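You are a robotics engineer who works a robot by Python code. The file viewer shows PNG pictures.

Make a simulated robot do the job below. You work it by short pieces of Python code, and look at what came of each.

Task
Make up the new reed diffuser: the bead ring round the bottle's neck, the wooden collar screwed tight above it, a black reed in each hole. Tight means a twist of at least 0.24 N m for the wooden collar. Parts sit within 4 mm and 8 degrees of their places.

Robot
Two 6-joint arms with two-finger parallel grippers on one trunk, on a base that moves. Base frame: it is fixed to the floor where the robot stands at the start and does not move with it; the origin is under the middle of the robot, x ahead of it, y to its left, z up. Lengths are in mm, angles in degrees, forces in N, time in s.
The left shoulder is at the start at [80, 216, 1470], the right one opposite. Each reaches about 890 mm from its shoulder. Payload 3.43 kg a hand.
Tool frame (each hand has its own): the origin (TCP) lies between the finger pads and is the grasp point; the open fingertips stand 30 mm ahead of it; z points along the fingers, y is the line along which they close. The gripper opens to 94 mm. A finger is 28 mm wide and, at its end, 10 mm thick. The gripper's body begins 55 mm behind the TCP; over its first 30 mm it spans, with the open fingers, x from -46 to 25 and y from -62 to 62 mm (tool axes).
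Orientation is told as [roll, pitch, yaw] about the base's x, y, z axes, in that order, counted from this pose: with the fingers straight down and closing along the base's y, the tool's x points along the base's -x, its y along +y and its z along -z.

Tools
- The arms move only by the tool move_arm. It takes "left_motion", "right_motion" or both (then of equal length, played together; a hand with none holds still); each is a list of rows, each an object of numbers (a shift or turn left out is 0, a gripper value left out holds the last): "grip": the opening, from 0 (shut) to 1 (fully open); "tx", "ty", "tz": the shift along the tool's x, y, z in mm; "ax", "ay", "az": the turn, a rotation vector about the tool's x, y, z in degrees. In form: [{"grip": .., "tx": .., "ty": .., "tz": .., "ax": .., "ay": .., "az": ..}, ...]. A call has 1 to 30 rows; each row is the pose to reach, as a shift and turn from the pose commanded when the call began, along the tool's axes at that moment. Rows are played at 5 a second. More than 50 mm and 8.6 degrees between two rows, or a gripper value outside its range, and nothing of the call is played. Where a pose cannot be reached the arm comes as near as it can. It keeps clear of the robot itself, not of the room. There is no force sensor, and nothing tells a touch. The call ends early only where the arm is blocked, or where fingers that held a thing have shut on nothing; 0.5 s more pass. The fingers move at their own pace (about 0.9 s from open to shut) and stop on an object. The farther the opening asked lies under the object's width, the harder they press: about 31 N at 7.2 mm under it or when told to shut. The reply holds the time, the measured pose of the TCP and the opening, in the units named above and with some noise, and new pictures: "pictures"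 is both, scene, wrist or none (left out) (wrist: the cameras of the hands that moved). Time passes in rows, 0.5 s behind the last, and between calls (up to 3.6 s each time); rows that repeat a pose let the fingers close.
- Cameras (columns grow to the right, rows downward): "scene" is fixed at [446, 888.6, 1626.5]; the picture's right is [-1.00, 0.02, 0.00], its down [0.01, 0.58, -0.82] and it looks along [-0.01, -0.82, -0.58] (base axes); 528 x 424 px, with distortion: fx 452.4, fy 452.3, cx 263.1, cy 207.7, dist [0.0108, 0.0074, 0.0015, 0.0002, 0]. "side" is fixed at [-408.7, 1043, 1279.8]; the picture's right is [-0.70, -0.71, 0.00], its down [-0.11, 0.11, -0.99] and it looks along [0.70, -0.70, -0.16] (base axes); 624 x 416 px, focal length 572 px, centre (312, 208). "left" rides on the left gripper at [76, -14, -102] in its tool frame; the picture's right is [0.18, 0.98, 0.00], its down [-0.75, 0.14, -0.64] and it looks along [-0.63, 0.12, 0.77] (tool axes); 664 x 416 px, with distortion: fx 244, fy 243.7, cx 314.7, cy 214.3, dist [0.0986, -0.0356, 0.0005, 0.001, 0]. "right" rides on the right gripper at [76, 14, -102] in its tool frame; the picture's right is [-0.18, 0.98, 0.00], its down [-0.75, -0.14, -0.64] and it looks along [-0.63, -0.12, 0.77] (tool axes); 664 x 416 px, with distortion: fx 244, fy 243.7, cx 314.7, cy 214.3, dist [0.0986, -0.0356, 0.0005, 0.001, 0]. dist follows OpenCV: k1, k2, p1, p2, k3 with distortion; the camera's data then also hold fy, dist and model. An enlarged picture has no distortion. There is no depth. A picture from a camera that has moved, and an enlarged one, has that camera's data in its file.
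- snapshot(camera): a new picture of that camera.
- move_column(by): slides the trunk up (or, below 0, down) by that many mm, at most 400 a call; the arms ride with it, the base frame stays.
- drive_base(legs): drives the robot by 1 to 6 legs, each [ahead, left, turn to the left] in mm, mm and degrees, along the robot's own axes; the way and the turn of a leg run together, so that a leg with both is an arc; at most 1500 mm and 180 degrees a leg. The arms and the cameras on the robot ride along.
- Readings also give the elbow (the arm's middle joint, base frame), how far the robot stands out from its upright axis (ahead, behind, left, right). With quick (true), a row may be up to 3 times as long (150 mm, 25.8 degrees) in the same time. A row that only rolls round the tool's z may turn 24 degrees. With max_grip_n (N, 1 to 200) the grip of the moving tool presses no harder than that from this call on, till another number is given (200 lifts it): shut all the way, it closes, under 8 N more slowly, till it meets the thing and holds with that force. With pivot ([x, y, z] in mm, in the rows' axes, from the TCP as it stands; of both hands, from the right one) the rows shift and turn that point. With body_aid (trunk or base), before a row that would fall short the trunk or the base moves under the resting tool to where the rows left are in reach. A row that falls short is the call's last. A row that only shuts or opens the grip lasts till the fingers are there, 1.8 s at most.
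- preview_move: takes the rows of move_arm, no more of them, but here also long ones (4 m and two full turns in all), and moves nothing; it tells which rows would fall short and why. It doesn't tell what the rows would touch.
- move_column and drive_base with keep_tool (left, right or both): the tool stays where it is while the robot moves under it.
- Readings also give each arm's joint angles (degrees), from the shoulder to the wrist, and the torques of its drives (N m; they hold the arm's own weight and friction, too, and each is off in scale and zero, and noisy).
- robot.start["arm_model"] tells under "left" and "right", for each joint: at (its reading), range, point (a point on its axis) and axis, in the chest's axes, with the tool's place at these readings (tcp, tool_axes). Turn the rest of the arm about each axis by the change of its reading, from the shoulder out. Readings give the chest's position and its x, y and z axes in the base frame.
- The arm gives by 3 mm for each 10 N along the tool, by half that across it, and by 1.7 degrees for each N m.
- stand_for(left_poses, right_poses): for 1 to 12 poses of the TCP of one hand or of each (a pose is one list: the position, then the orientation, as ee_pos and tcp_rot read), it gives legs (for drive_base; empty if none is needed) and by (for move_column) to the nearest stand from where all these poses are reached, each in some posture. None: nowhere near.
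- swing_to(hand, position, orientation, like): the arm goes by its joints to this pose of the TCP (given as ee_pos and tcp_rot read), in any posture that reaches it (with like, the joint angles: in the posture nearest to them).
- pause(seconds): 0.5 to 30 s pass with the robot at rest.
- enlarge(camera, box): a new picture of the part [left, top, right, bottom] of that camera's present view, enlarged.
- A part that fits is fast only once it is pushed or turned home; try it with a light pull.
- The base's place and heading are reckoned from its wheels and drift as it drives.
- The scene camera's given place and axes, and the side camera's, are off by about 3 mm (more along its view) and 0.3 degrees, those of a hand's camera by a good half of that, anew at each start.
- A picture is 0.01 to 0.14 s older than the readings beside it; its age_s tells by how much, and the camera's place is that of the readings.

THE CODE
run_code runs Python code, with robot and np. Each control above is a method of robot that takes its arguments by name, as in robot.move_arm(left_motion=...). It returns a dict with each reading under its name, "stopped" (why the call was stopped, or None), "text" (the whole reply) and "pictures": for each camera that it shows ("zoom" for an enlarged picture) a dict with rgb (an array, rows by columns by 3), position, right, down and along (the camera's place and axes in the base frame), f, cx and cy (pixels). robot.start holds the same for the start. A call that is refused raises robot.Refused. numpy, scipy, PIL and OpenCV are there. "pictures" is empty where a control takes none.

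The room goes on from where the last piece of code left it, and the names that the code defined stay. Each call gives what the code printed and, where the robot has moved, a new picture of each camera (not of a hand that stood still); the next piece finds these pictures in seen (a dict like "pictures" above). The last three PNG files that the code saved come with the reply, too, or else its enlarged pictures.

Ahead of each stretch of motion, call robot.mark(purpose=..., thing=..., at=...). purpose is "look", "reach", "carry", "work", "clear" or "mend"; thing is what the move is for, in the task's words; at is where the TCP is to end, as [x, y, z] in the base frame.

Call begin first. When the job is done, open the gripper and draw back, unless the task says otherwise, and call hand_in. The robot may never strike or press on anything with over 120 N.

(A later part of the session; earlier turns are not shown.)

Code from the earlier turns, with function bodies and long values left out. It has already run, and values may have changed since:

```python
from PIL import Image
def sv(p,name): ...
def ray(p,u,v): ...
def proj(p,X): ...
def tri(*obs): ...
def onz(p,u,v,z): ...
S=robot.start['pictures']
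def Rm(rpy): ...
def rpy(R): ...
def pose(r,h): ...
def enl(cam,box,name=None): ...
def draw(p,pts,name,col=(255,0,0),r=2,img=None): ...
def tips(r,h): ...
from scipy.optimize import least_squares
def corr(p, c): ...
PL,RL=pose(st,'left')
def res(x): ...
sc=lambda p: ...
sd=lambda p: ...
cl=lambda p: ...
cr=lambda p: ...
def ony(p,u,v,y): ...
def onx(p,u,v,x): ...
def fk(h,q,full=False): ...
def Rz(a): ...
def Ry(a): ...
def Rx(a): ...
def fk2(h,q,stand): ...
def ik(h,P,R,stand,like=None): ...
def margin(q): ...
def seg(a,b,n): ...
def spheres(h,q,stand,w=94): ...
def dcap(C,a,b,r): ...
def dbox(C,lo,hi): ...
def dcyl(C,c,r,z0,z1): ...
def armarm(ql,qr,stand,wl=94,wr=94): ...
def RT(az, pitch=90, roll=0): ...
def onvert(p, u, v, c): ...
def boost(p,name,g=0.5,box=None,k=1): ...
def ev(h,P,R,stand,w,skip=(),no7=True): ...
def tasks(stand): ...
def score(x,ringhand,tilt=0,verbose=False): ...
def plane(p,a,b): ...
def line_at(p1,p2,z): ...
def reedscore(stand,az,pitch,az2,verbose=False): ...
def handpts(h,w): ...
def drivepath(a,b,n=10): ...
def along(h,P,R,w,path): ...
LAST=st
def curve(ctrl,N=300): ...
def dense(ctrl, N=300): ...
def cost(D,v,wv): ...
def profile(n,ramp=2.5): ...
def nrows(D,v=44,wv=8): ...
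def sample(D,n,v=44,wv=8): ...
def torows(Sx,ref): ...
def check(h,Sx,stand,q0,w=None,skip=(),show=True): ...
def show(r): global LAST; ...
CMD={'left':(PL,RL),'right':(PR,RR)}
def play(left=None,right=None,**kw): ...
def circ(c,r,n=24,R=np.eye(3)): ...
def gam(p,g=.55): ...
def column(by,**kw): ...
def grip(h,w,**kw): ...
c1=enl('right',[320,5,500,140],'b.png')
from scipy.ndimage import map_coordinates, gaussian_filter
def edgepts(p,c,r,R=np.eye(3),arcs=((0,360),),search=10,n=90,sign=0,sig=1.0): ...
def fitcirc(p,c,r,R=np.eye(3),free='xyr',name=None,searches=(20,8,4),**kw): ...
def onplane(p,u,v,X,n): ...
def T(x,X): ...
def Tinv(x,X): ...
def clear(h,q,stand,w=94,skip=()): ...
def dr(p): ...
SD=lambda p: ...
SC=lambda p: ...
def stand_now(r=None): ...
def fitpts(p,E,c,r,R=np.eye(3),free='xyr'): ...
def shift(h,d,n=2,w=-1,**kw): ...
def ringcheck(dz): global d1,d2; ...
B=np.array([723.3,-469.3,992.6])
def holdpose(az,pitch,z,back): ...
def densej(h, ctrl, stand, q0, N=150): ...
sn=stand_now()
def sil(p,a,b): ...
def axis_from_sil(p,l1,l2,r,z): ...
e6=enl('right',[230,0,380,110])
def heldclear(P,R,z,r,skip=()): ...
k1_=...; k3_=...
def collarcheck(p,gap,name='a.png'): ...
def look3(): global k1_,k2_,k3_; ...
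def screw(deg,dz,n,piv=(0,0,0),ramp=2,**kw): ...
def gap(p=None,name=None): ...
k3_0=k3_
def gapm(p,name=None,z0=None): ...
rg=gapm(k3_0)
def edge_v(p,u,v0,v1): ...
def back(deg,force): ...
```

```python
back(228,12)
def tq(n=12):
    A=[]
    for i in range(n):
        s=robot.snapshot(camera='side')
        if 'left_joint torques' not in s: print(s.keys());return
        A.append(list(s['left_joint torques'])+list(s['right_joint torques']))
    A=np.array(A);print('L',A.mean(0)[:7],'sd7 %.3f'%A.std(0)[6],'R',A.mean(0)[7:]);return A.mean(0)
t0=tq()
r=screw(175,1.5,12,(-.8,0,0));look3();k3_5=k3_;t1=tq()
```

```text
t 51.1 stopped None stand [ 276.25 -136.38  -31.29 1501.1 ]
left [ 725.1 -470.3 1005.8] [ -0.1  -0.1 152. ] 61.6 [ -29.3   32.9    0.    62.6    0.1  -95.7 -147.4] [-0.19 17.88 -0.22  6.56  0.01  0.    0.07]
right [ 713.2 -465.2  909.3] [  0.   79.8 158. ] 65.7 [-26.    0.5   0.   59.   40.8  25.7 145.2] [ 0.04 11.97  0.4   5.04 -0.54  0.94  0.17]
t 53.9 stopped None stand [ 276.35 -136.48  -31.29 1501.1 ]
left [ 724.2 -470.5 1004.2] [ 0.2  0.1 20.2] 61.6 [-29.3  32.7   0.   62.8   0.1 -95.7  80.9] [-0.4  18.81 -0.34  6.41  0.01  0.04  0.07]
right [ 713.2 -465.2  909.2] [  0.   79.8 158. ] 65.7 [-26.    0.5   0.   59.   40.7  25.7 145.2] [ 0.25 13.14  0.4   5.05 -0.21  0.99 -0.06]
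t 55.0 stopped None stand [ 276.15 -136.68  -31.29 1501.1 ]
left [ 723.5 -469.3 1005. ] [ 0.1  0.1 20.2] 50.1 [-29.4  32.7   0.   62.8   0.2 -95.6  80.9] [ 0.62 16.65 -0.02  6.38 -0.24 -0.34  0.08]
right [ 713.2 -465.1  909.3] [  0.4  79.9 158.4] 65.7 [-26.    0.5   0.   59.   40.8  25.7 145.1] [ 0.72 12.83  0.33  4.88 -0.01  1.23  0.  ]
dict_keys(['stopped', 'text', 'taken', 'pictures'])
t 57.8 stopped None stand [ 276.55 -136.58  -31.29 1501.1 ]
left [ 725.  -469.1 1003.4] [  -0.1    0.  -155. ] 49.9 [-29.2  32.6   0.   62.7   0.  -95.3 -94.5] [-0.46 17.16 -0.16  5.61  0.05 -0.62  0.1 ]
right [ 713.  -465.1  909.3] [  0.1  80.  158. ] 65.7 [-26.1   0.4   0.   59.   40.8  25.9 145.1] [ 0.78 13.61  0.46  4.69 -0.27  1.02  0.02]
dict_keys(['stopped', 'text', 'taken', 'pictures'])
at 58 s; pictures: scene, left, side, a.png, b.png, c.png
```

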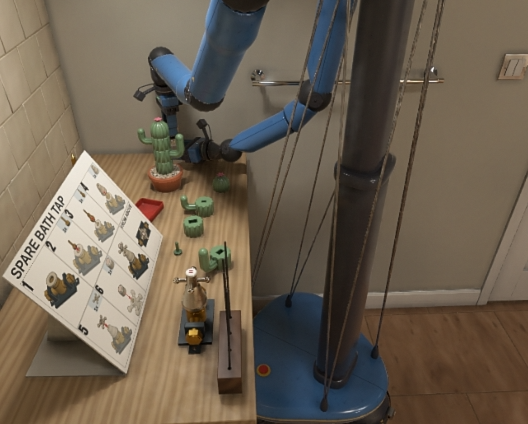

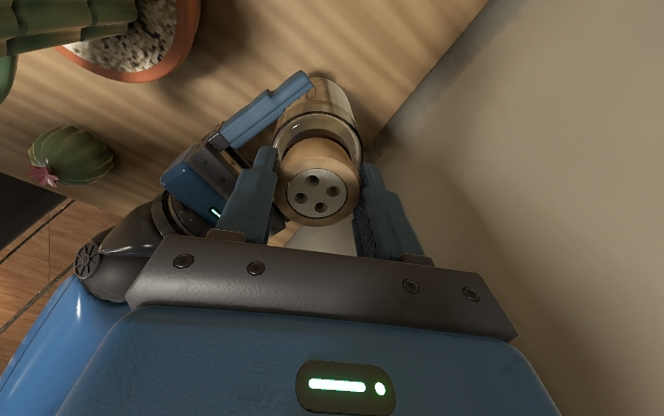

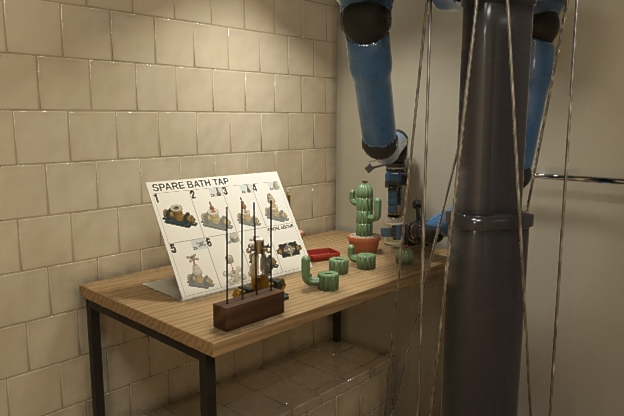

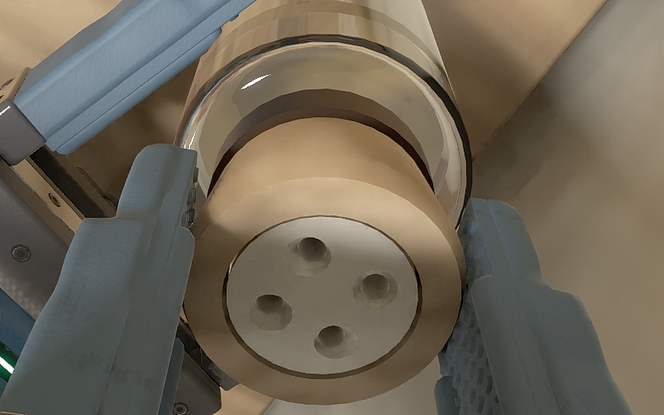

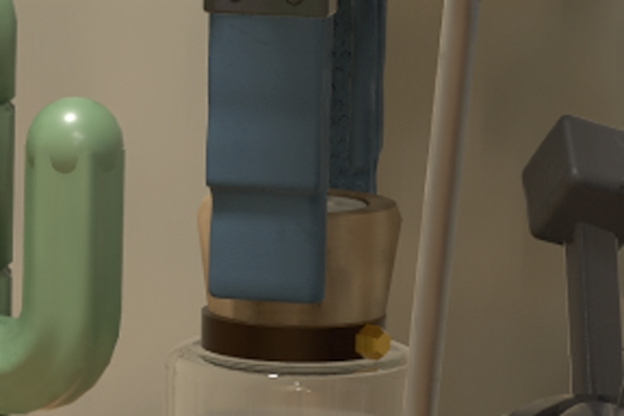

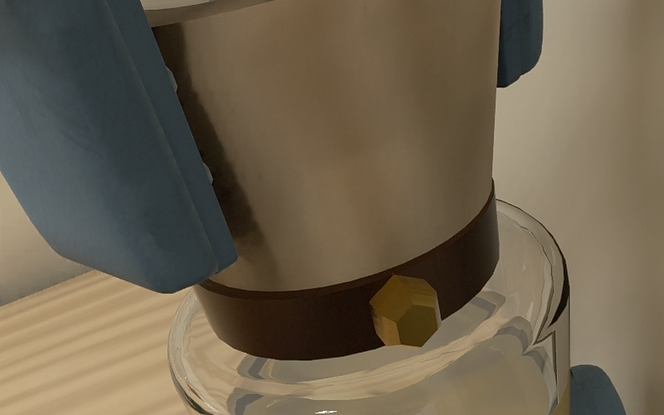

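```python
turned=175;log=[]
while turned<234:
    r=screw(15,0.1,2,(-.8,0,0),ramp=1);turned+=15
    t7=r['left_joint torques'][6];log.append((turned,t7));
    if t7<-0.05: break
print(log);look3();k3_6=k3_
```

```text
t 58.5 stopped None stand [ 276.45 -136.68  -31.29 1501.1 ]
left [ 725.1 -469.3 1003.2] [   0.1    0.1 -170. ] 49.9 [ -29.2   32.7    0.    62.6    0.   -95.2 -109.4] [-0.92 16.7   0.07  5.17  0.09 -0.65  0.08]
right [ 713.  -465.1  909.3] [  0.2  80.  158.1] 65.7 [-26.1   0.4   0.   59.   40.9  25.9 145.1] [ 0.95 13.45  0.37  4.69 -0.33  1.06  0.05]
t 59.3 stopped None stand [ 276.25 -136.58  -31.29 1501.1 ]
left [ 725.3 -469.2 1002.4] [  0.    0.  174.8] 49.9 [ -29.2   32.8    0.    62.3    0.   -95.1 -124.7] [ 0.49 16.19 -0.76  6.17 -0.26 -0.53  0.14]
right [ 713.1 -465.1  909.3] [  0.5  79.9 158.4] 65.7 [-26.    0.4   0.   59.   41.1  25.7 144.8] [ 1.24 13.24  0.42  4.73  0.05  0.95 -0.06]
t 60.0 stopped None stand [ 276.15 -136.58  -31.29 1501.1 ]
left [ 725.3 -469.5 1002.2] [  0.   0. 160.] 49.8 [ -29.2   32.9    0.    62.2    0.1  -95.  -139.5] [ 0.83 16.82 -0.37  6.21 -0.27 -0.46  0.07]
right [ 713.1 -465.1  909.3] [  0.5  79.9 158.4] 65.7 [-26.    0.5   0.   59.   41.   25.7 144.9] [ 1.59 12.55  0.55  5.11  0.04  0.81  0.05]
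t 60.7 stopped None stand [ 276.35 -136.48  -31.29 1501.1 ]
left [ 725.2 -470.3 1001.8] [  0.    0.1 145. ] 49.8 [ -29.3   32.8    0.    62.3   -0.1  -95.  -154.4] [-1.32 16.71 -0.7   6.17  0.22 -0.35  0.02]
right [ 712.9 -465.1  909.3] [  0.1  80.  158.1] 65.7 [-26.    0.4   0.   58.9  40.8  25.9 145.2] [ 0.93 13.06  0.39  5.01 -0.1   0.94 -0.04]
[(190, 0.08), (205, 0.14), (220, 0.07), (235, 0.02)]
at 61 s; pictures: scene, left, side, a.png, b.png, c.png
```

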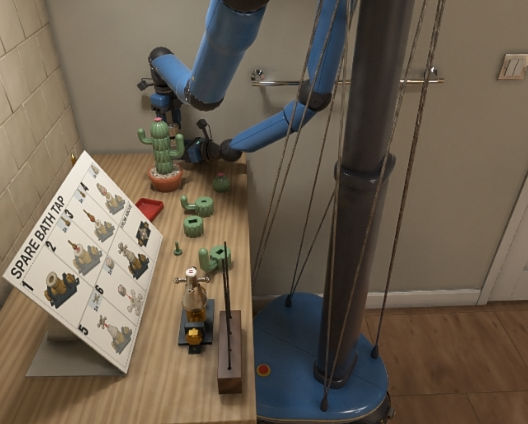

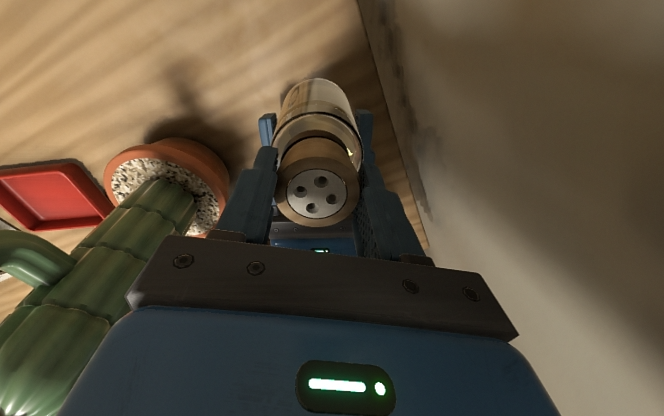

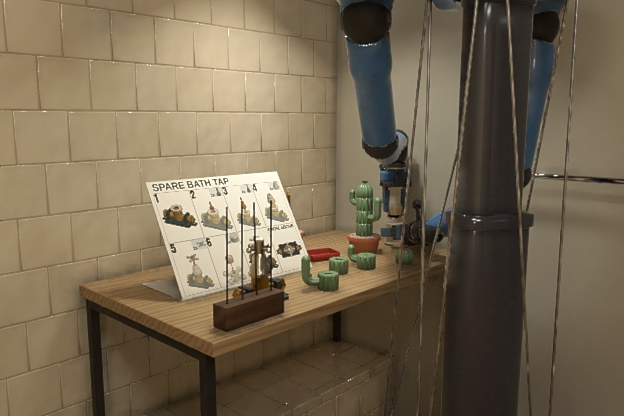

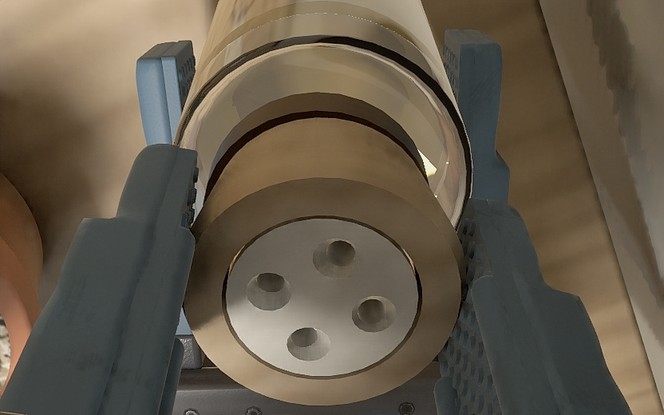

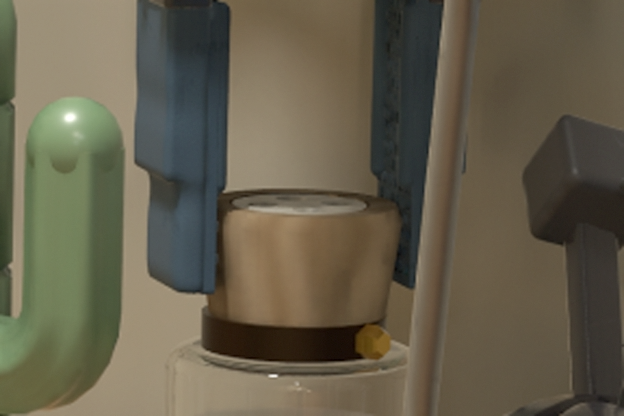

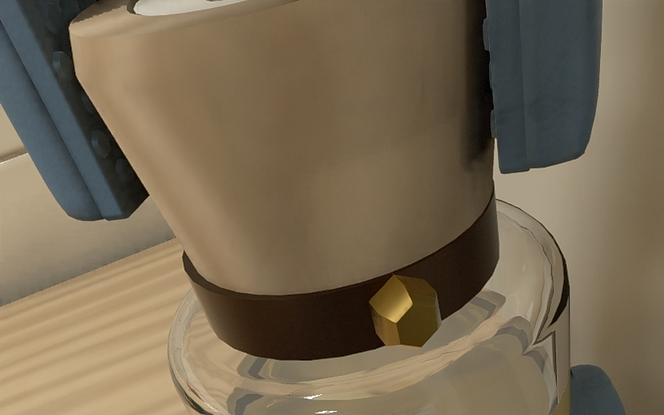

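```python
r=grip('left',62);r=screw(-160,0,9,(-.8,0,0));r=grip('left',0,max_grip_n=14)
kk0=enl('left',[230,100,410,230]);kr0=enl('right',[190,0,380,160])
turned=0;log=[]
while turned<59:
    r=screw(15,0.05,2,(-.8,0,0),ramp=1);turned+=15
    t7=r['left_joint torques'][6];log.append((turned,t7));
    if t7<-0.1: break
print(log);look3();k3_7=k3_
```

```text
t 61.4 stopped None stand [ 276.25 -136.38  -31.29 1501.1 ]
left [ 723.7 -470.6 1002.5] [  0.    0.1 145. ] 61.7 [ -29.3   32.7    0.    62.5   -0.1  -95.1 -154.4] [-0.14 19.15 -0.36  6.28 -0.04  0.02  0.13]
right [ 713.1 -465.2  909.2] [ -0.1  79.9 157.9] 65.7 [-26.    0.4   0.   59.   40.8  25.7 145.1] [-0.1  12.91  0.31  5.16 -0.12  0.97 -0.11]
t 63.6 stopped None stand [ 276.25 -136.48  -31.29 1501.1 ]
left [ 725.  -469.3 1001. ] [  0.3   0.1 -54.9] 61.7 [-29.4  32.5   0.   62.6  -0.2 -95.2   5.8] [-0.04 17.93  0.09  6.57 -0.02 -0.11  0.16]
right [ 713.1 -465.2  909.2] [ -0.1  79.9 157.9] 65.7 [-26.    0.4   0.   59.   40.8  25.7 145.1] [ 0.21 13.29  0.54  5.05 -0.31  0.98 -0.03]
t 64.9 stopped None stand [ 276.15 -136.38  -31.29 1501.1 ]
left [ 722.5 -468.5 1001.9] [  0.2   0.  -54.7] 51.0 [-29.4  32.4   0.   62.9  -0.2 -95.4   5.8] [-0.48 18.08 -0.36  6.39 -0.18  0.18  0.11]
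right [ 713.1 -465.3  909.3] [ -0.3  79.9 157.6] 65.7 [-26.    0.4   0.   59.1  40.9  25.6 145. ] [ 0.03 13.26  0.65  4.89 -0.45  0.98  0.01]
t 65.7 stopped None stand [ 276.25 -136.28  -31.29 1501.1 ]
left [ 723.  -468.4 1001.8] [  0.2   0.2 -70. ] 51.0 [-29.4  32.4   0.   62.8  -0.3 -95.4  -9.3] [-0.89 18.03 -0.27  6.11  0.02  0.17  0.09]
right [ 713.2 -465.3  909.3] [ -0.7  79.8 157.2] 65.7 [-26.    0.5   0.   59.   41.   25.7 145. ] [-0.16 13.59  0.43  4.63 -0.51  0.88 -0.1 ]
t 66.4 stopped None stand [ 276.15 -136.08  -31.29 1501.1 ]
left [ 724.2 -468.7 1001.5] [  0.3   0.3 -84.9] 51.0 [-29.4  32.6   0.   62.5  -0.3 -95.3 -24.2] [-1.67 19.04 -0.11  6.41  0.31  0.41  0.05]
right [ 712.4 -466.2  909.9] [ -1.7  79.9 156.2] 65.7 [-26.    0.5   0.   59.   41.2  25.6 145. ] [-1.45 13.21  0.55  4.54 -0.56  0.76 -0.28]
t 67.5 stopped None stand [ 276.25 -136.38  -31.29 1501.1 ]
left [ 724.7 -468.9 1001.5] [ -0.1  -0.1 -99.7] 49.9 [-29.2  32.5   0.   62.7   0.1 -95.2 -39.1] [-0.59 17.4  -0.18  6.72 -0.05  0.03  0.09]
right [ 712.4 -466.2  909.7] [  0.   79.8 157.6] 65.7 [-26.1   0.5   0.   58.9  41.3  26.  144.7] [ 0.15 12.1   0.27  4.89 -0.44  0.8   0.02]
t 68.5 stopped None stand [ 276.35 -136.38  -31.29 1501.1 ]
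left [ 725.3 -467.7 1001.9] [   0.1   -0.1 -114.5] 50.7 [-29.2  32.3   0.   63.    0.  -95.2 -54. ] [-1.78 17.44 -0.02  5.34  0.45 -0.32 -0.18]
right [ 712.3 -466.3  909.8] [ -0.6  80.1 156.7] 65.7 [-26.2   0.6   0.   58.7  41.8  26.4 144.6] [ 0.03 11.5   0.68  4.71 -0.44  0.4  -0.22]
[(15, 0.09), (30, 0.05), (45, 0.09), (60, -0.18)]
at 69 s; pictures: scene, left, side, a.png, b.png, c.png
```

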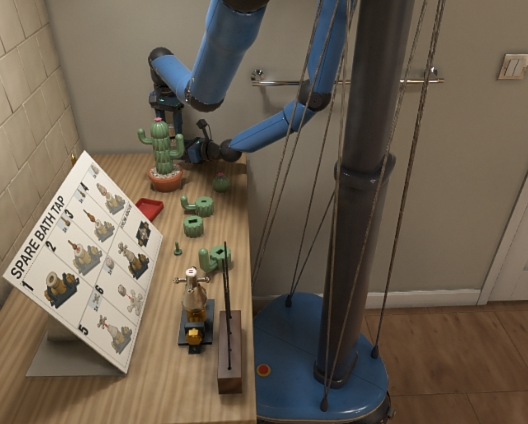

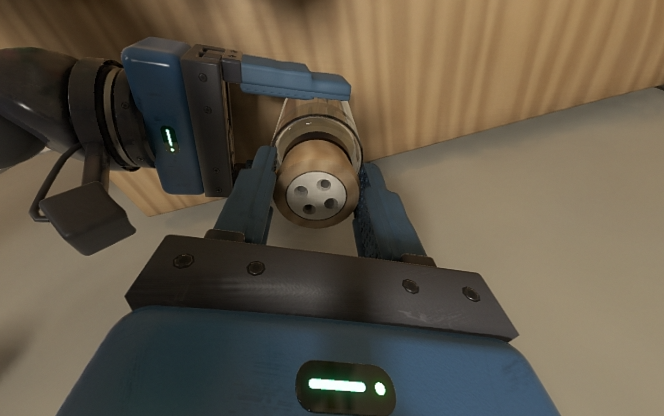

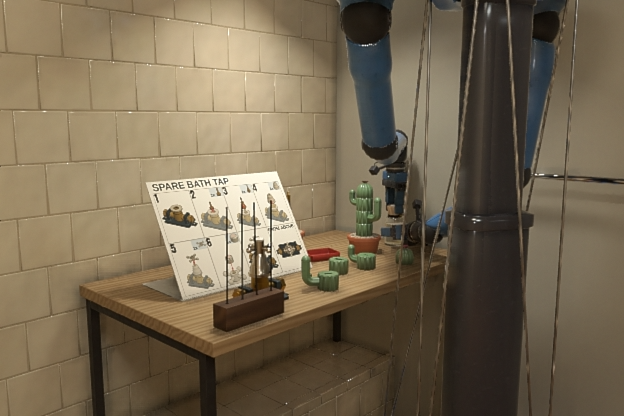

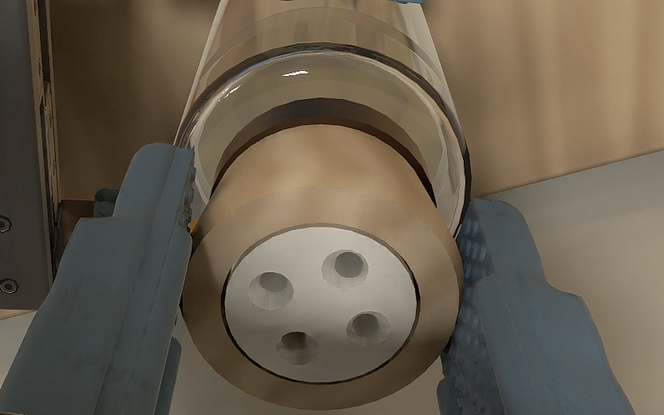

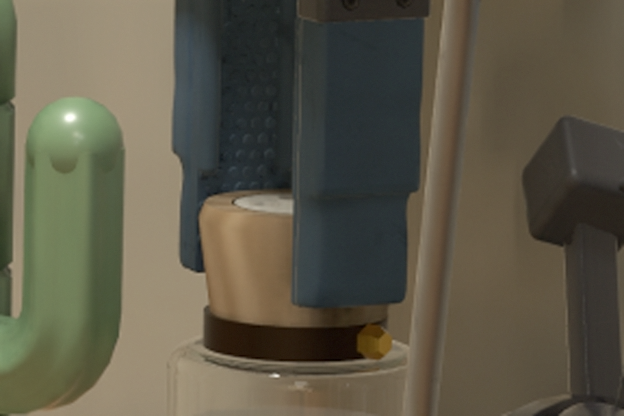

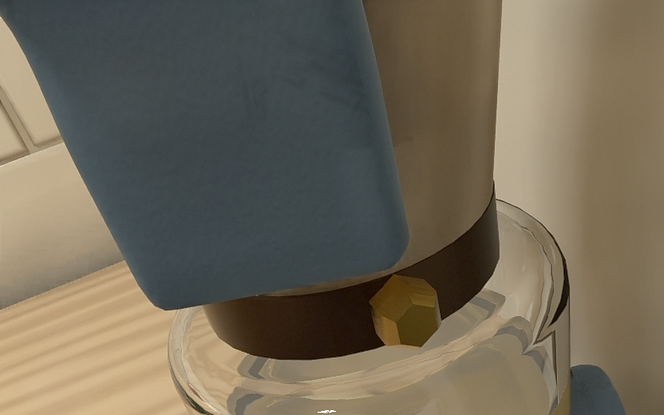

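```python
kk1=k1_
r=screw(6,0,2,(-.8,0,0),ramp=1);look3();kk2=k1_
```

```text
t 69.3 stopped None stand [ 276.55 -136.58  -31.29 1501.1 ]
left [ 725.2 -467.8 1001.9] [   0.2   -0.2 -120.4] 51.0 [-29.2  32.3   0.   63.2  -0.1 -95.2 -59.9] [-2.32 17.41 -0.48  6.81  0.39 -0.53 -0.18]
right [ 712.1 -466.2  909.8] [ -0.7  80.1 156.7] 65.7 [-26.2   0.5   0.   58.8  41.5  26.4 144.8] [ 0.01 12.18  0.41  4.63 -0.53  0.46 -0.11]
at 69 s; pictures: scene, left, side, a.png, b.png, c.png
```

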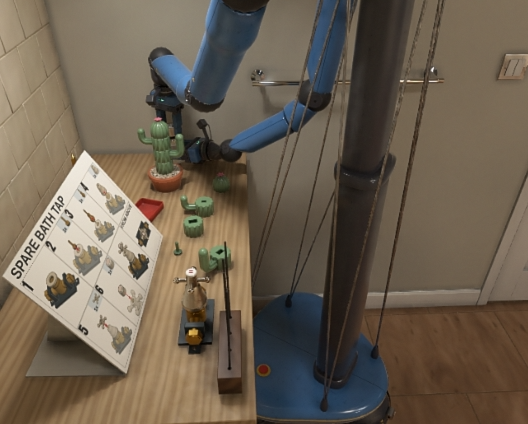

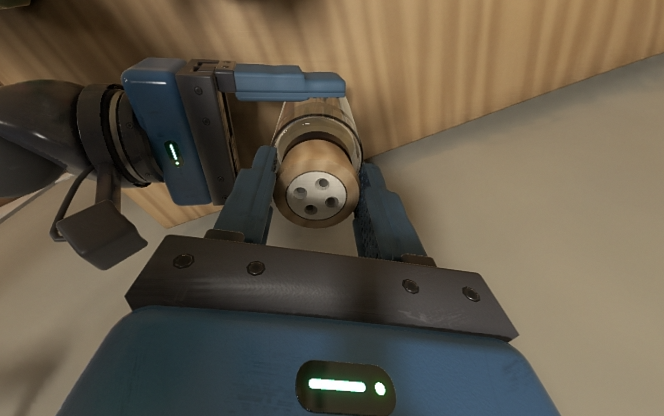

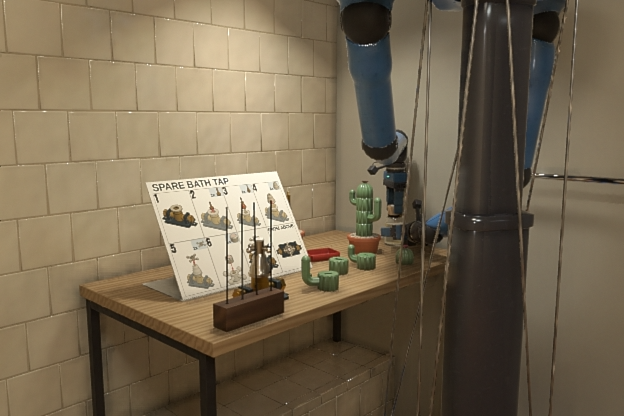

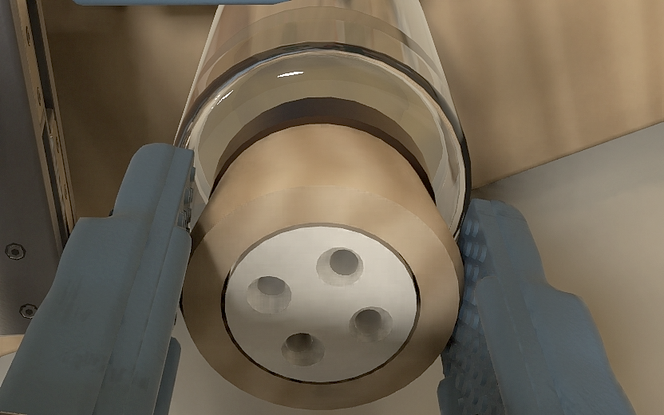

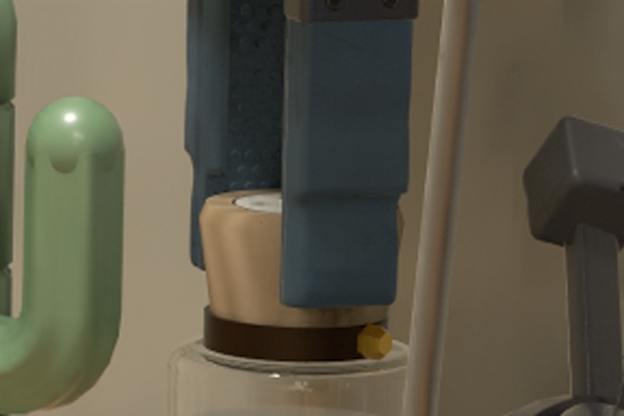

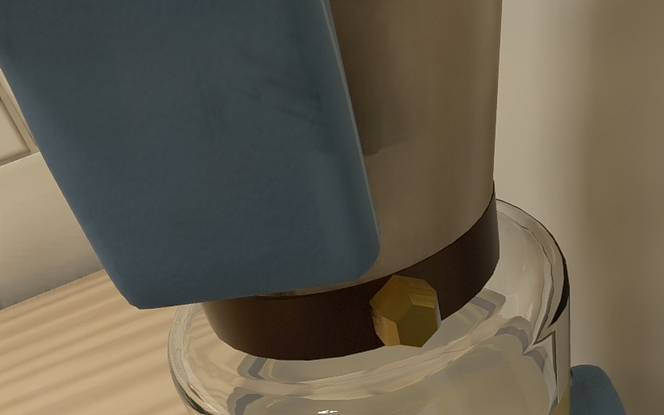

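```python
def unwrap(p,c,R,r0,r1,z0,z1,n=720,m=40):
    a=np.radians(np.arange(n)*360/n);t=np.linspace(0,1,m)[:,None]
    X=c+np.stack([(r0+(r1-r0)*t)*np.cos(a),(r0+(r1-r0)*t)*np.sin(a),(z0+(z1-z0)*t)+0*a],-1)@R.T
    uv=proj(p,X);return np.stack([map_coordinates(p['rgb'][...,k].astype(float),[uv[...,1],uv[...,0]],order=1) for k in range(3)],-1)
def toolcam(p):
    # tool pose from a left-hand picture
    A=np.stack([p['right'],p['down'],p['along']],1);A0=np.stack([S['left'][k] for k in('right','down','along')],1)
    R=A@A0.T@RL;return p['position']-R@(RL.T@(S['left']['position']-PL)),R
U=[]
for p in(kk0,kk1,kk2):
    P,R=toolcam(p)
    c0,_,_=fitpts(cl(p),[(222,300),(420,303),(320,223),(320,383)],P+R@[0,0,8],17.79,R,'xyz')
    o=fitcirc(cl(p),c0,17.79,R,free='xyz',searches=(6,3),sign=1);print(R.T@(o[0]-P),o[3])
    u=np.vstack([unwrap(cl(p),o[0],R,5,15,0,0),unwrap(cl(p),o[0],R,19,24,0,0),unwrap(cl(p),o[0],R,25.7,22.9,6,26)]);U.append(np.roll(u,360,1))
im=np.vstack(U).mean(2);im=im/gaussian_filter(im,(0.1,25));Image.fromarray(np.clip(128+(im-1)*900,0,255).astype(np.uint8)).resize((1440,720)).save('a.png')
```

```text
[-2.06  0.11  9.61] 0.04
[-2.42  0.14  9.75] 0.003
[-2.33  0.16  9.75] 0.003
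at 69 s; pictures: a.png
```

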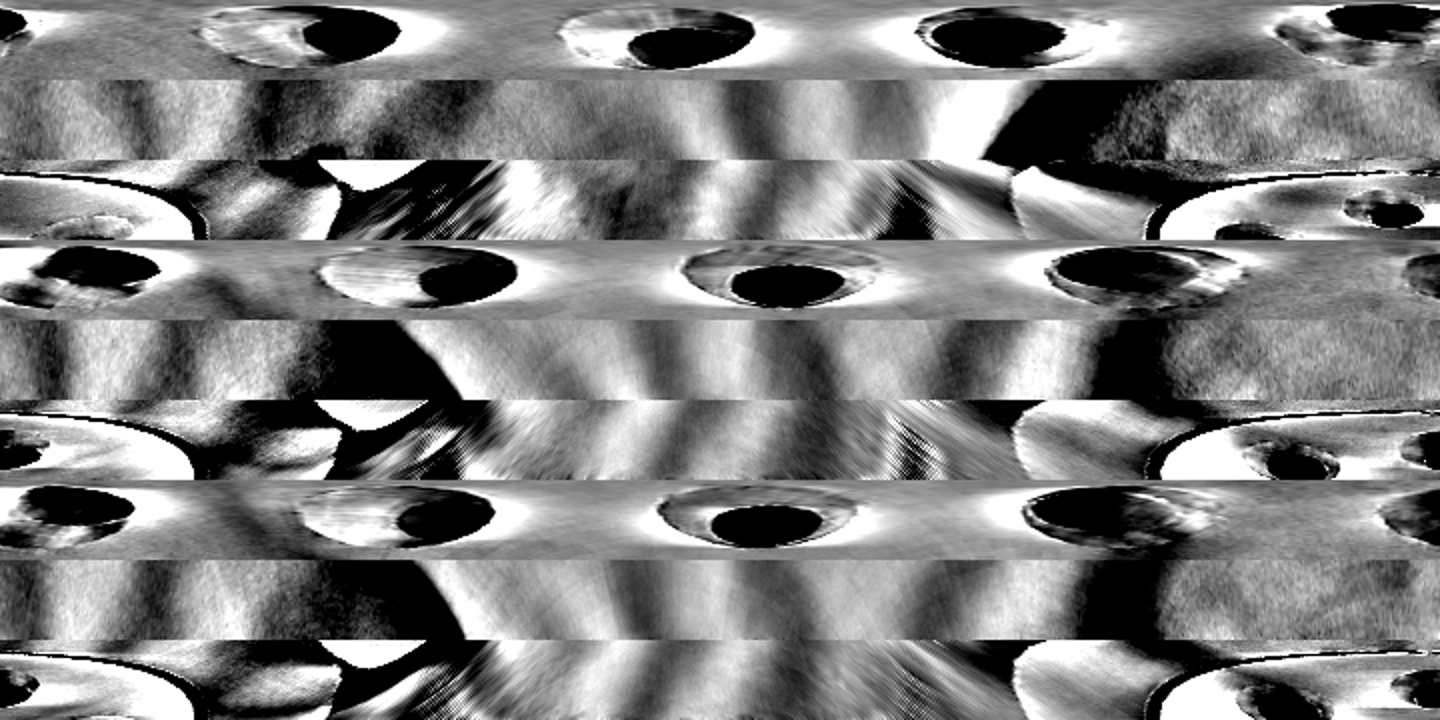

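```python
P,R=CMD['left'];piv=np.array([-.8,0,0])
Sx=[(P+R@piv-R@Rz(a)@piv,R@Rz(a),0) for a in(0.5,1.5,3,5,7)]
r=play(left=Sx,max_grip_n=21);look3();kk3=k1_
def unw(ps):
    U=[]
    for p in ps:
        P,R=toolcam(p)
        c0,_,_=fitpts(cl(p),[(222,300),(420,303),(320,223),(320,383)],P+R@[0,0,8],17.79,R,'xyz')
        o=fitcirc(cl(p),c0,17.79,R,free='xyz',searches=(6,3),sign=1)
        u=np.vstack([unwrap(cl(p),o[0],R,5,15,0,0),unwrap(cl(p),o[0],R,19,24,0,0),unwrap(cl(p),o[0],R,25.7,22.9,6,26)]);U.append(np.roll(u,360,1))
    im=np.vstack(U).mean(2);im=im/gaussian_filter(im,(0.1,25));Image.fromarray(np.clip(128+(im-1)*900,0,255).astype(np.uint8)).resize((1440,240*len(ps))).save('a.png')
unw([kk2,kk3])
```

```text
t 70.6 stopped None stand [ 276.45 -136.58  -31.29 1501.1 ]
left [ 725.1 -467.9 1002. ] [   0.4   -0.1 -127.4] 50.4 [-29.3  32.2   0.   63.3  -0.1 -95.1 -66.9] [-1.53 16.23 -0.02  6.1   0.38 -0.57 -0.04]
right [ 712.  -466.1  909.9] [ -0.4  80.1 157.4] 65.7 [-26.1   0.5   0.   58.8  41.1  26.2 145. ] [ 0.26 12.5   0.56  4.99 -0.44  0.53 -0.02]
at 71 s; pictures: scene, left, side, b.png, c.png, a.png
```

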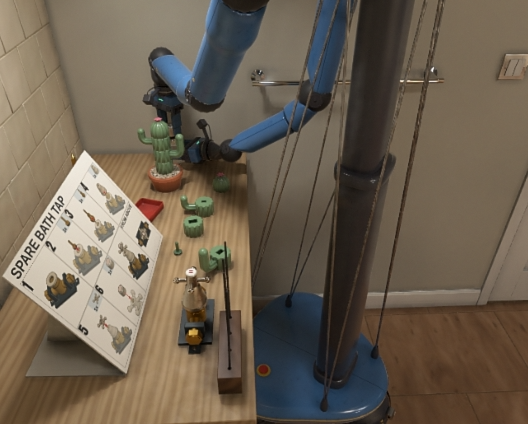

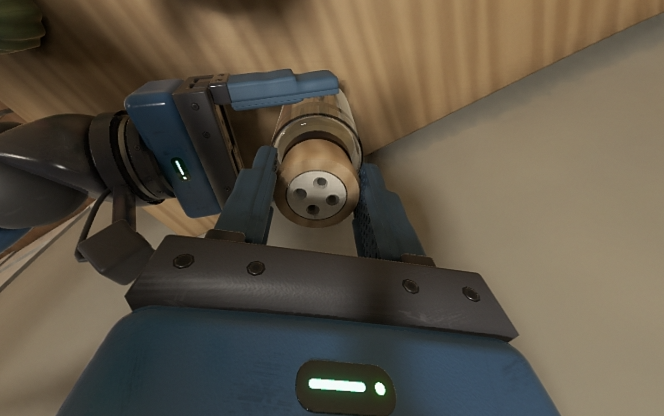

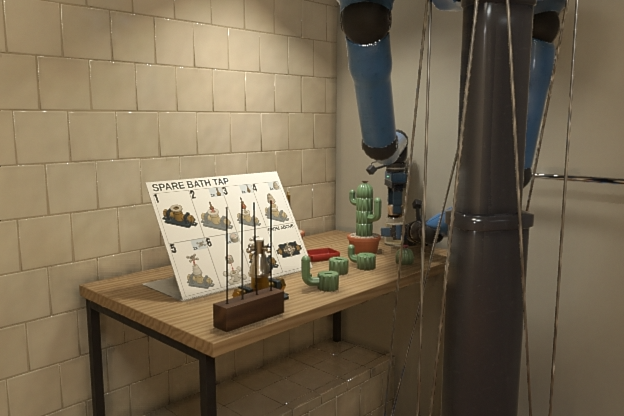

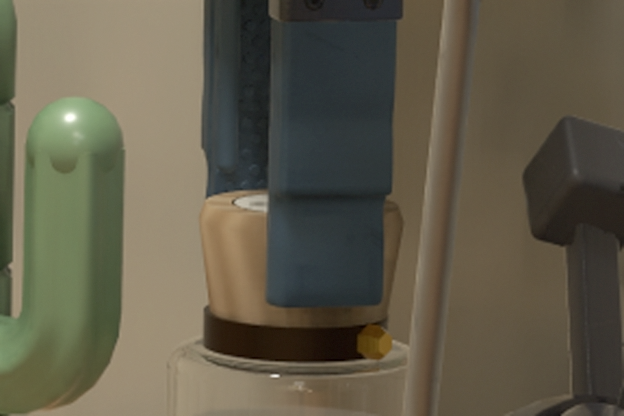

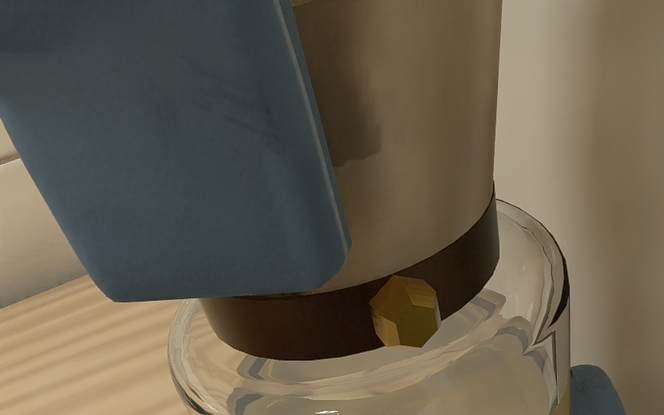

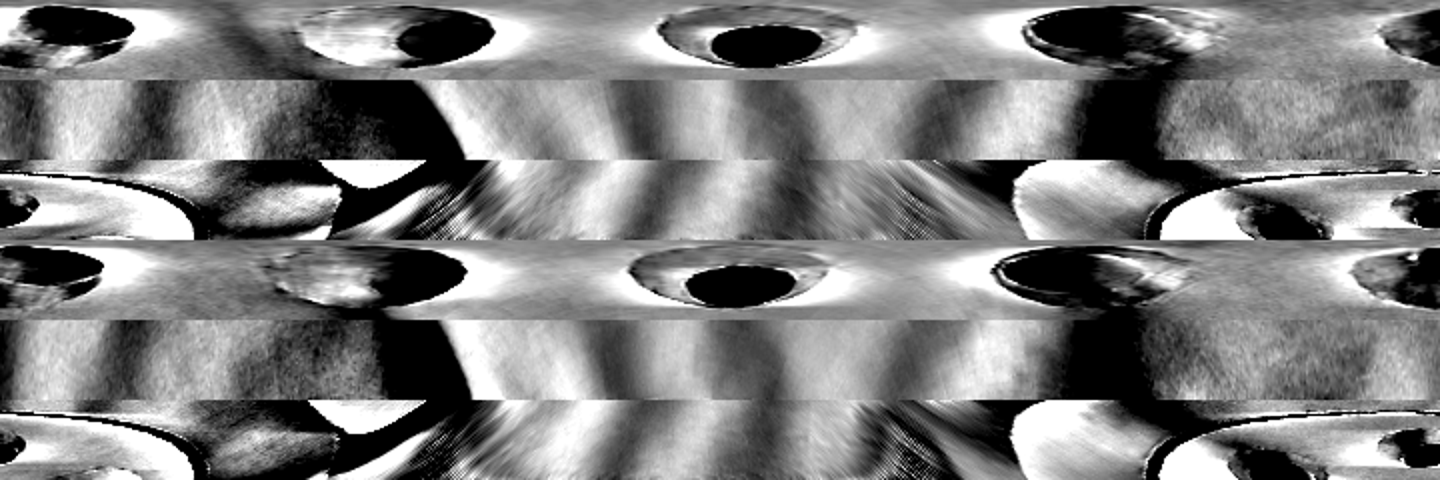

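```python
r=screw(8,0,2,(-.8,0,0),ramp=1);look3();kk4=k1_;unw([kk3,kk4])
```

```text
t 71.5 stopped None stand [ 276.25 -136.38  -31.29 1501.1 ]
left [ 725.1 -468.1 1002. ] [   0.     0.1 -135.4] 49.3 [-29.3  32.5   0.   62.7  -0.1 -95.2 -74.8] [-2.73 17.44 -0.49  6.16  0.48 -0.56 -0.27]
right [ 711.5 -466.   909.8] [ -0.7  80.2 156.7] 65.7 [-26.3   0.5   0.   58.7  42.   26.6 144.4] [ 0.24 12.06  0.52  4.53 -0.4   0.34 -0.17]
at 72 s; pictures: scene, left, side, b.png, c.png, a.png
```

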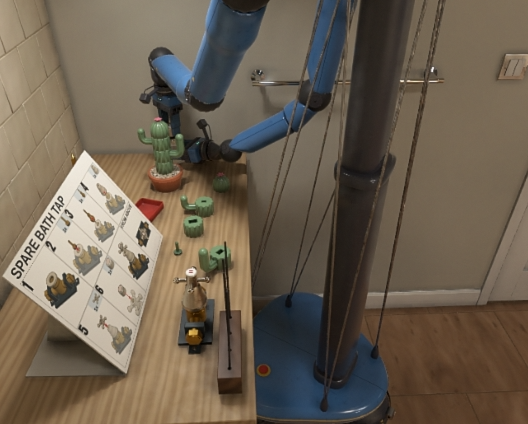

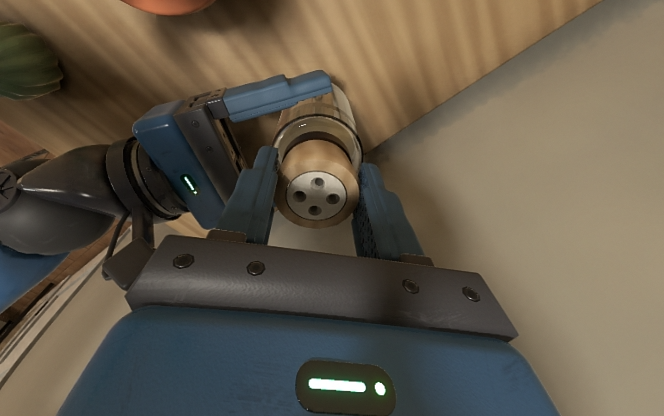

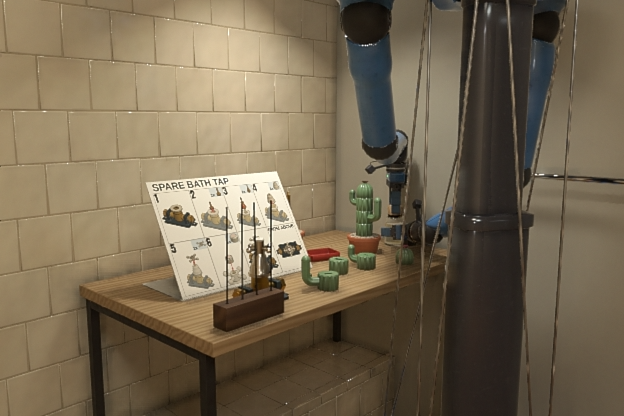

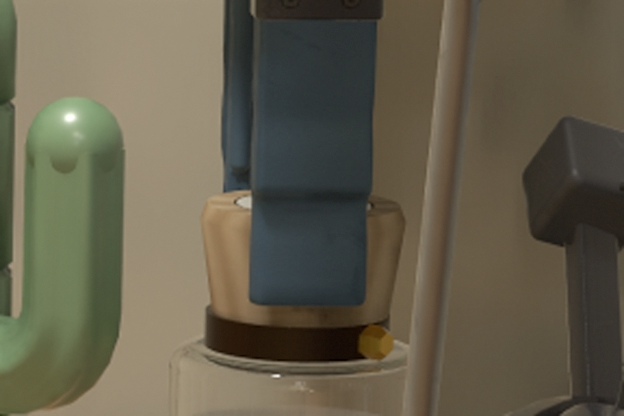

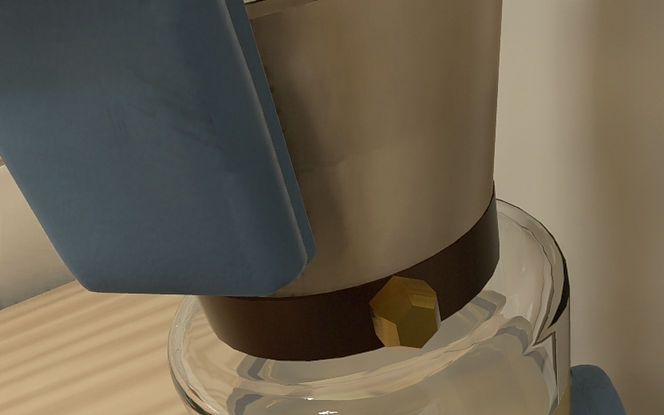

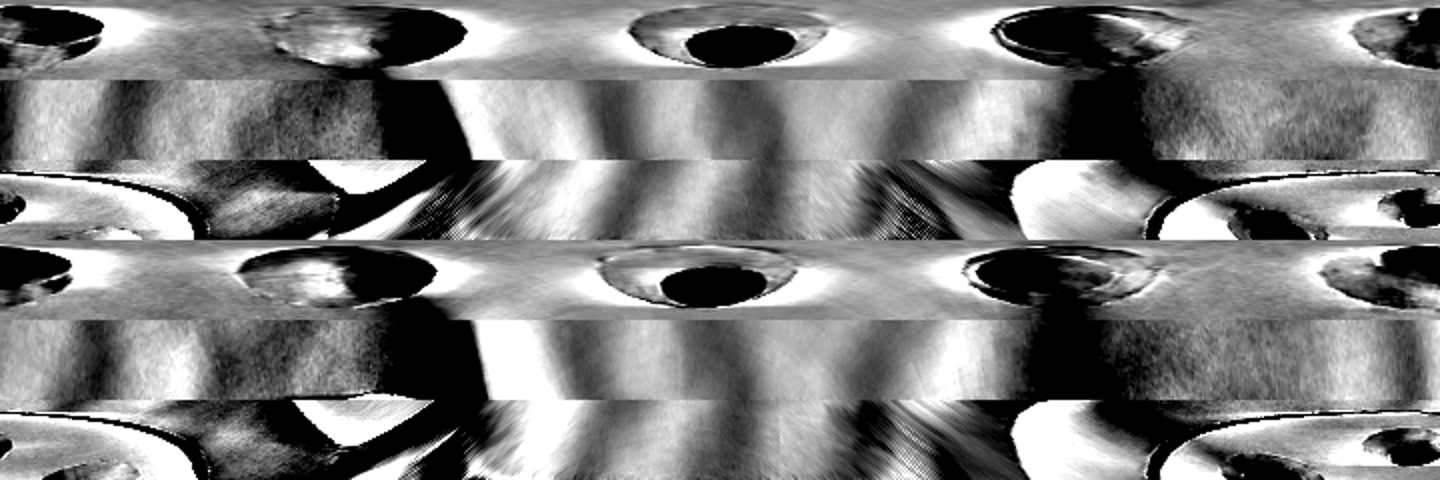

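```python
hh=enl('left',[288,168,348,222]);Image.fromarray(hh['rgb']).resize((1328,830),Image.BICUBIC).save('a.png')
boost(c1,'b.png',.7,box=(230,180,460,400),k=4)
boost(e6,'c.png',.7,box=(90,0,460,300),k=3)
```

```text
at 72 s; pictures: a.png, b.png, c.png
```

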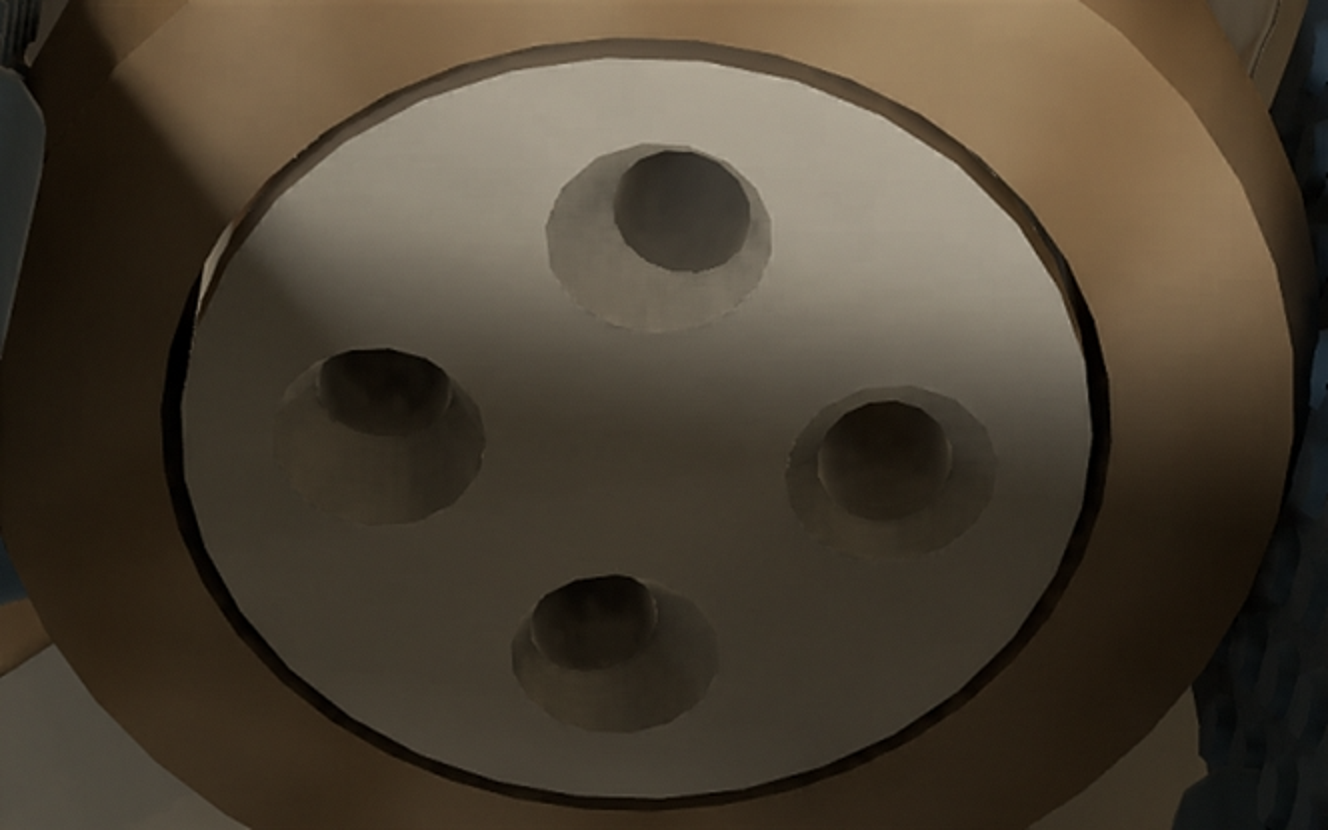

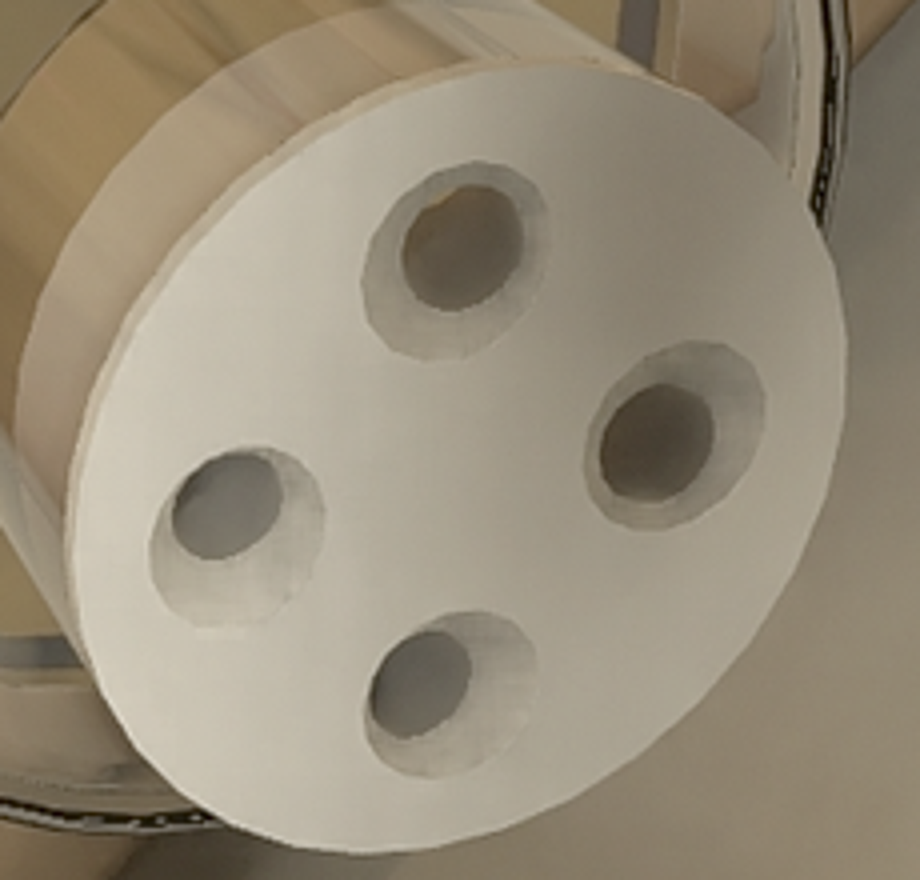

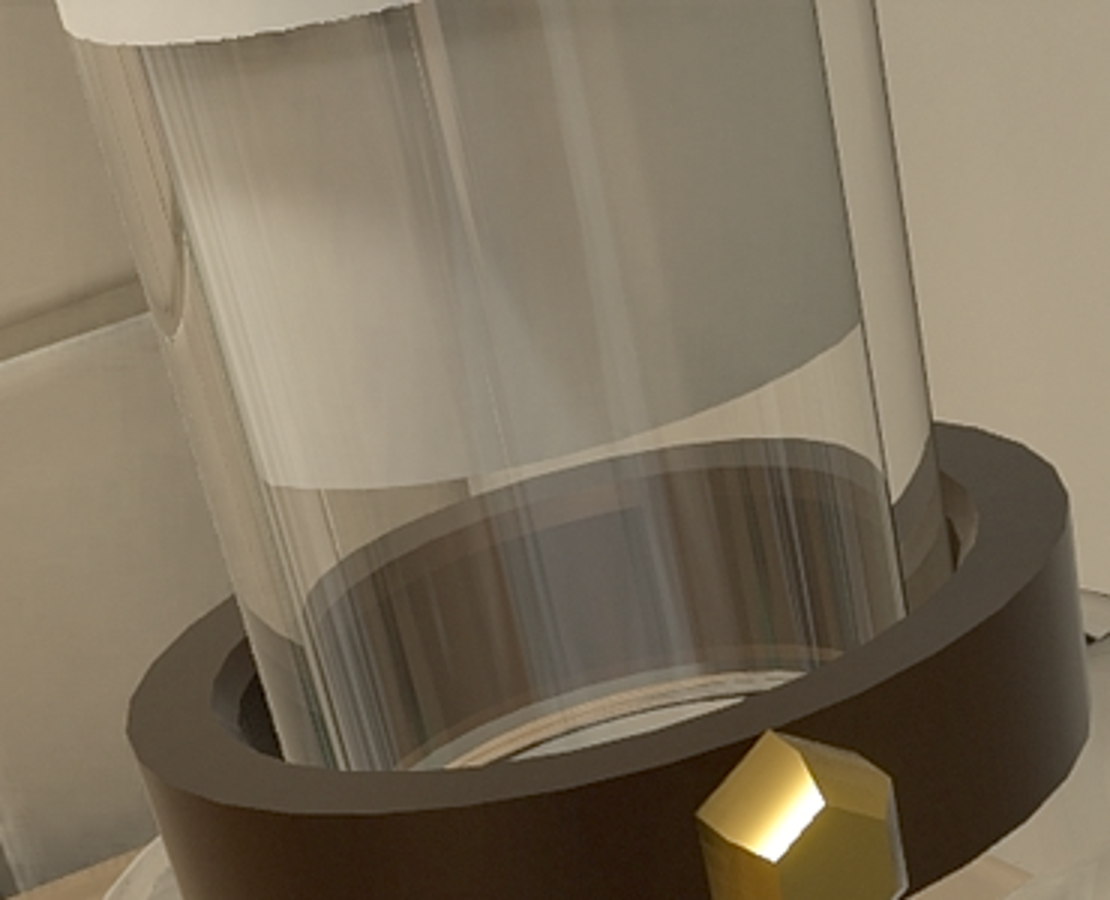

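```python
def half(L): return [((u+.5)/2-.5,(v+.5)/2-.5) for u,v in L]
ph=cl(hh)
c0,_,_=fitpts(ph,half([(182,420),(1092,440),(640,58),(640,798),(330,135),(940,700)]),B,17.0,np.eye(3),'xyz')
Fh=fitcirc(ph,c0,17.0,free='xyz',searches=(4,2),sign=-1);print(Fh[0],Fh[3]);Fh=Fh[0]
man={0:([(546,235),(772,240),(660,143),(655,333)],[(614,205),(751,213),(678,150),(690,272)]),
1:([(785,472),(997,470),(893,386),(890,560)],[(817,462),(952,455),(885,400),(885,521)]),
2:([(512,655),(720,655),(610,575),(615,734)],[(531,620),(657,612),(590,670)]),
3:([(273,435),(485,438),(380,348),(380,525)],[(319,380),(450,395),(388,436)])}
for k in man:
    X=np.mean([onz(ph,*uv,Fh[2]) for uv in half(man[k][0])],0)-Fh;print(k,np.hypot(*X[:2]),np.degrees(np.arctan2(X[1],X[0])))
def hole(x,k,dphi=0):
    # x: phase, radius at the top, tilt, azimuth of lean (rel. radial), depth of junction, bore radius, cone half angle
    Q=Rz(x[0]+dphi-90*k);M=Q@[x[1],0,0];A=Q@Rz(x[3])@Ry(x[2]);return M,A
def rin(x,k,o,Dd,dphi=0):
    M,A=hole(x,k,dphi);a=A[:,2];c=M-x[4]*a;X=o+Dd*(((c-o)@a)/(Dd@a))[:,None];return np.linalg.norm(X-c,axis=1)-x[5]
def rout(x,k,o,Dd,dphi=0):
    M,A=hole(x,k,dphi);a=A[:,2];c=M-x[4]*a;X=o+Dd*(-o[2]/Dd[:,2])[:,None]-c;h=X@a;return np.linalg.norm(X-h[:,None]*a,axis=1)-x[5]-h*np.tan(np.radians(x[6]))
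def rays(p,E): return np.array([ray(p,*e)[1] for e in E])
dat={k:(rays(ph,half(man[k][0])),rays(ph,half(man[k][1]))) for k in man};o_=ph['position']-Fh
f=lambda x:np.concatenate([np.r_[rout(x,k,o_,dat[k][0]),rin(x,k,o_,dat[k][1])] for k in man])
s=least_squares(f,[50,9.5,12,70,2.2,2.6,35]);print(s.x,np.abs(s.fun).mean());HX=s.x
```

```text
[ 722.83 -471.15  992.2 ] 0.026
0 9.651021627334881 50.666610834016474
1 9.638699507684708 -39.28421971986999
2 9.634087769807394 -129.6135547829273
3 9.619316277333768 140.01273347278553
[47.47  9.62 10.15 90.21  2.04  2.54 34.61] 0.0294900971429897
at 72 s; pictures: none, as the robot has not moved
```

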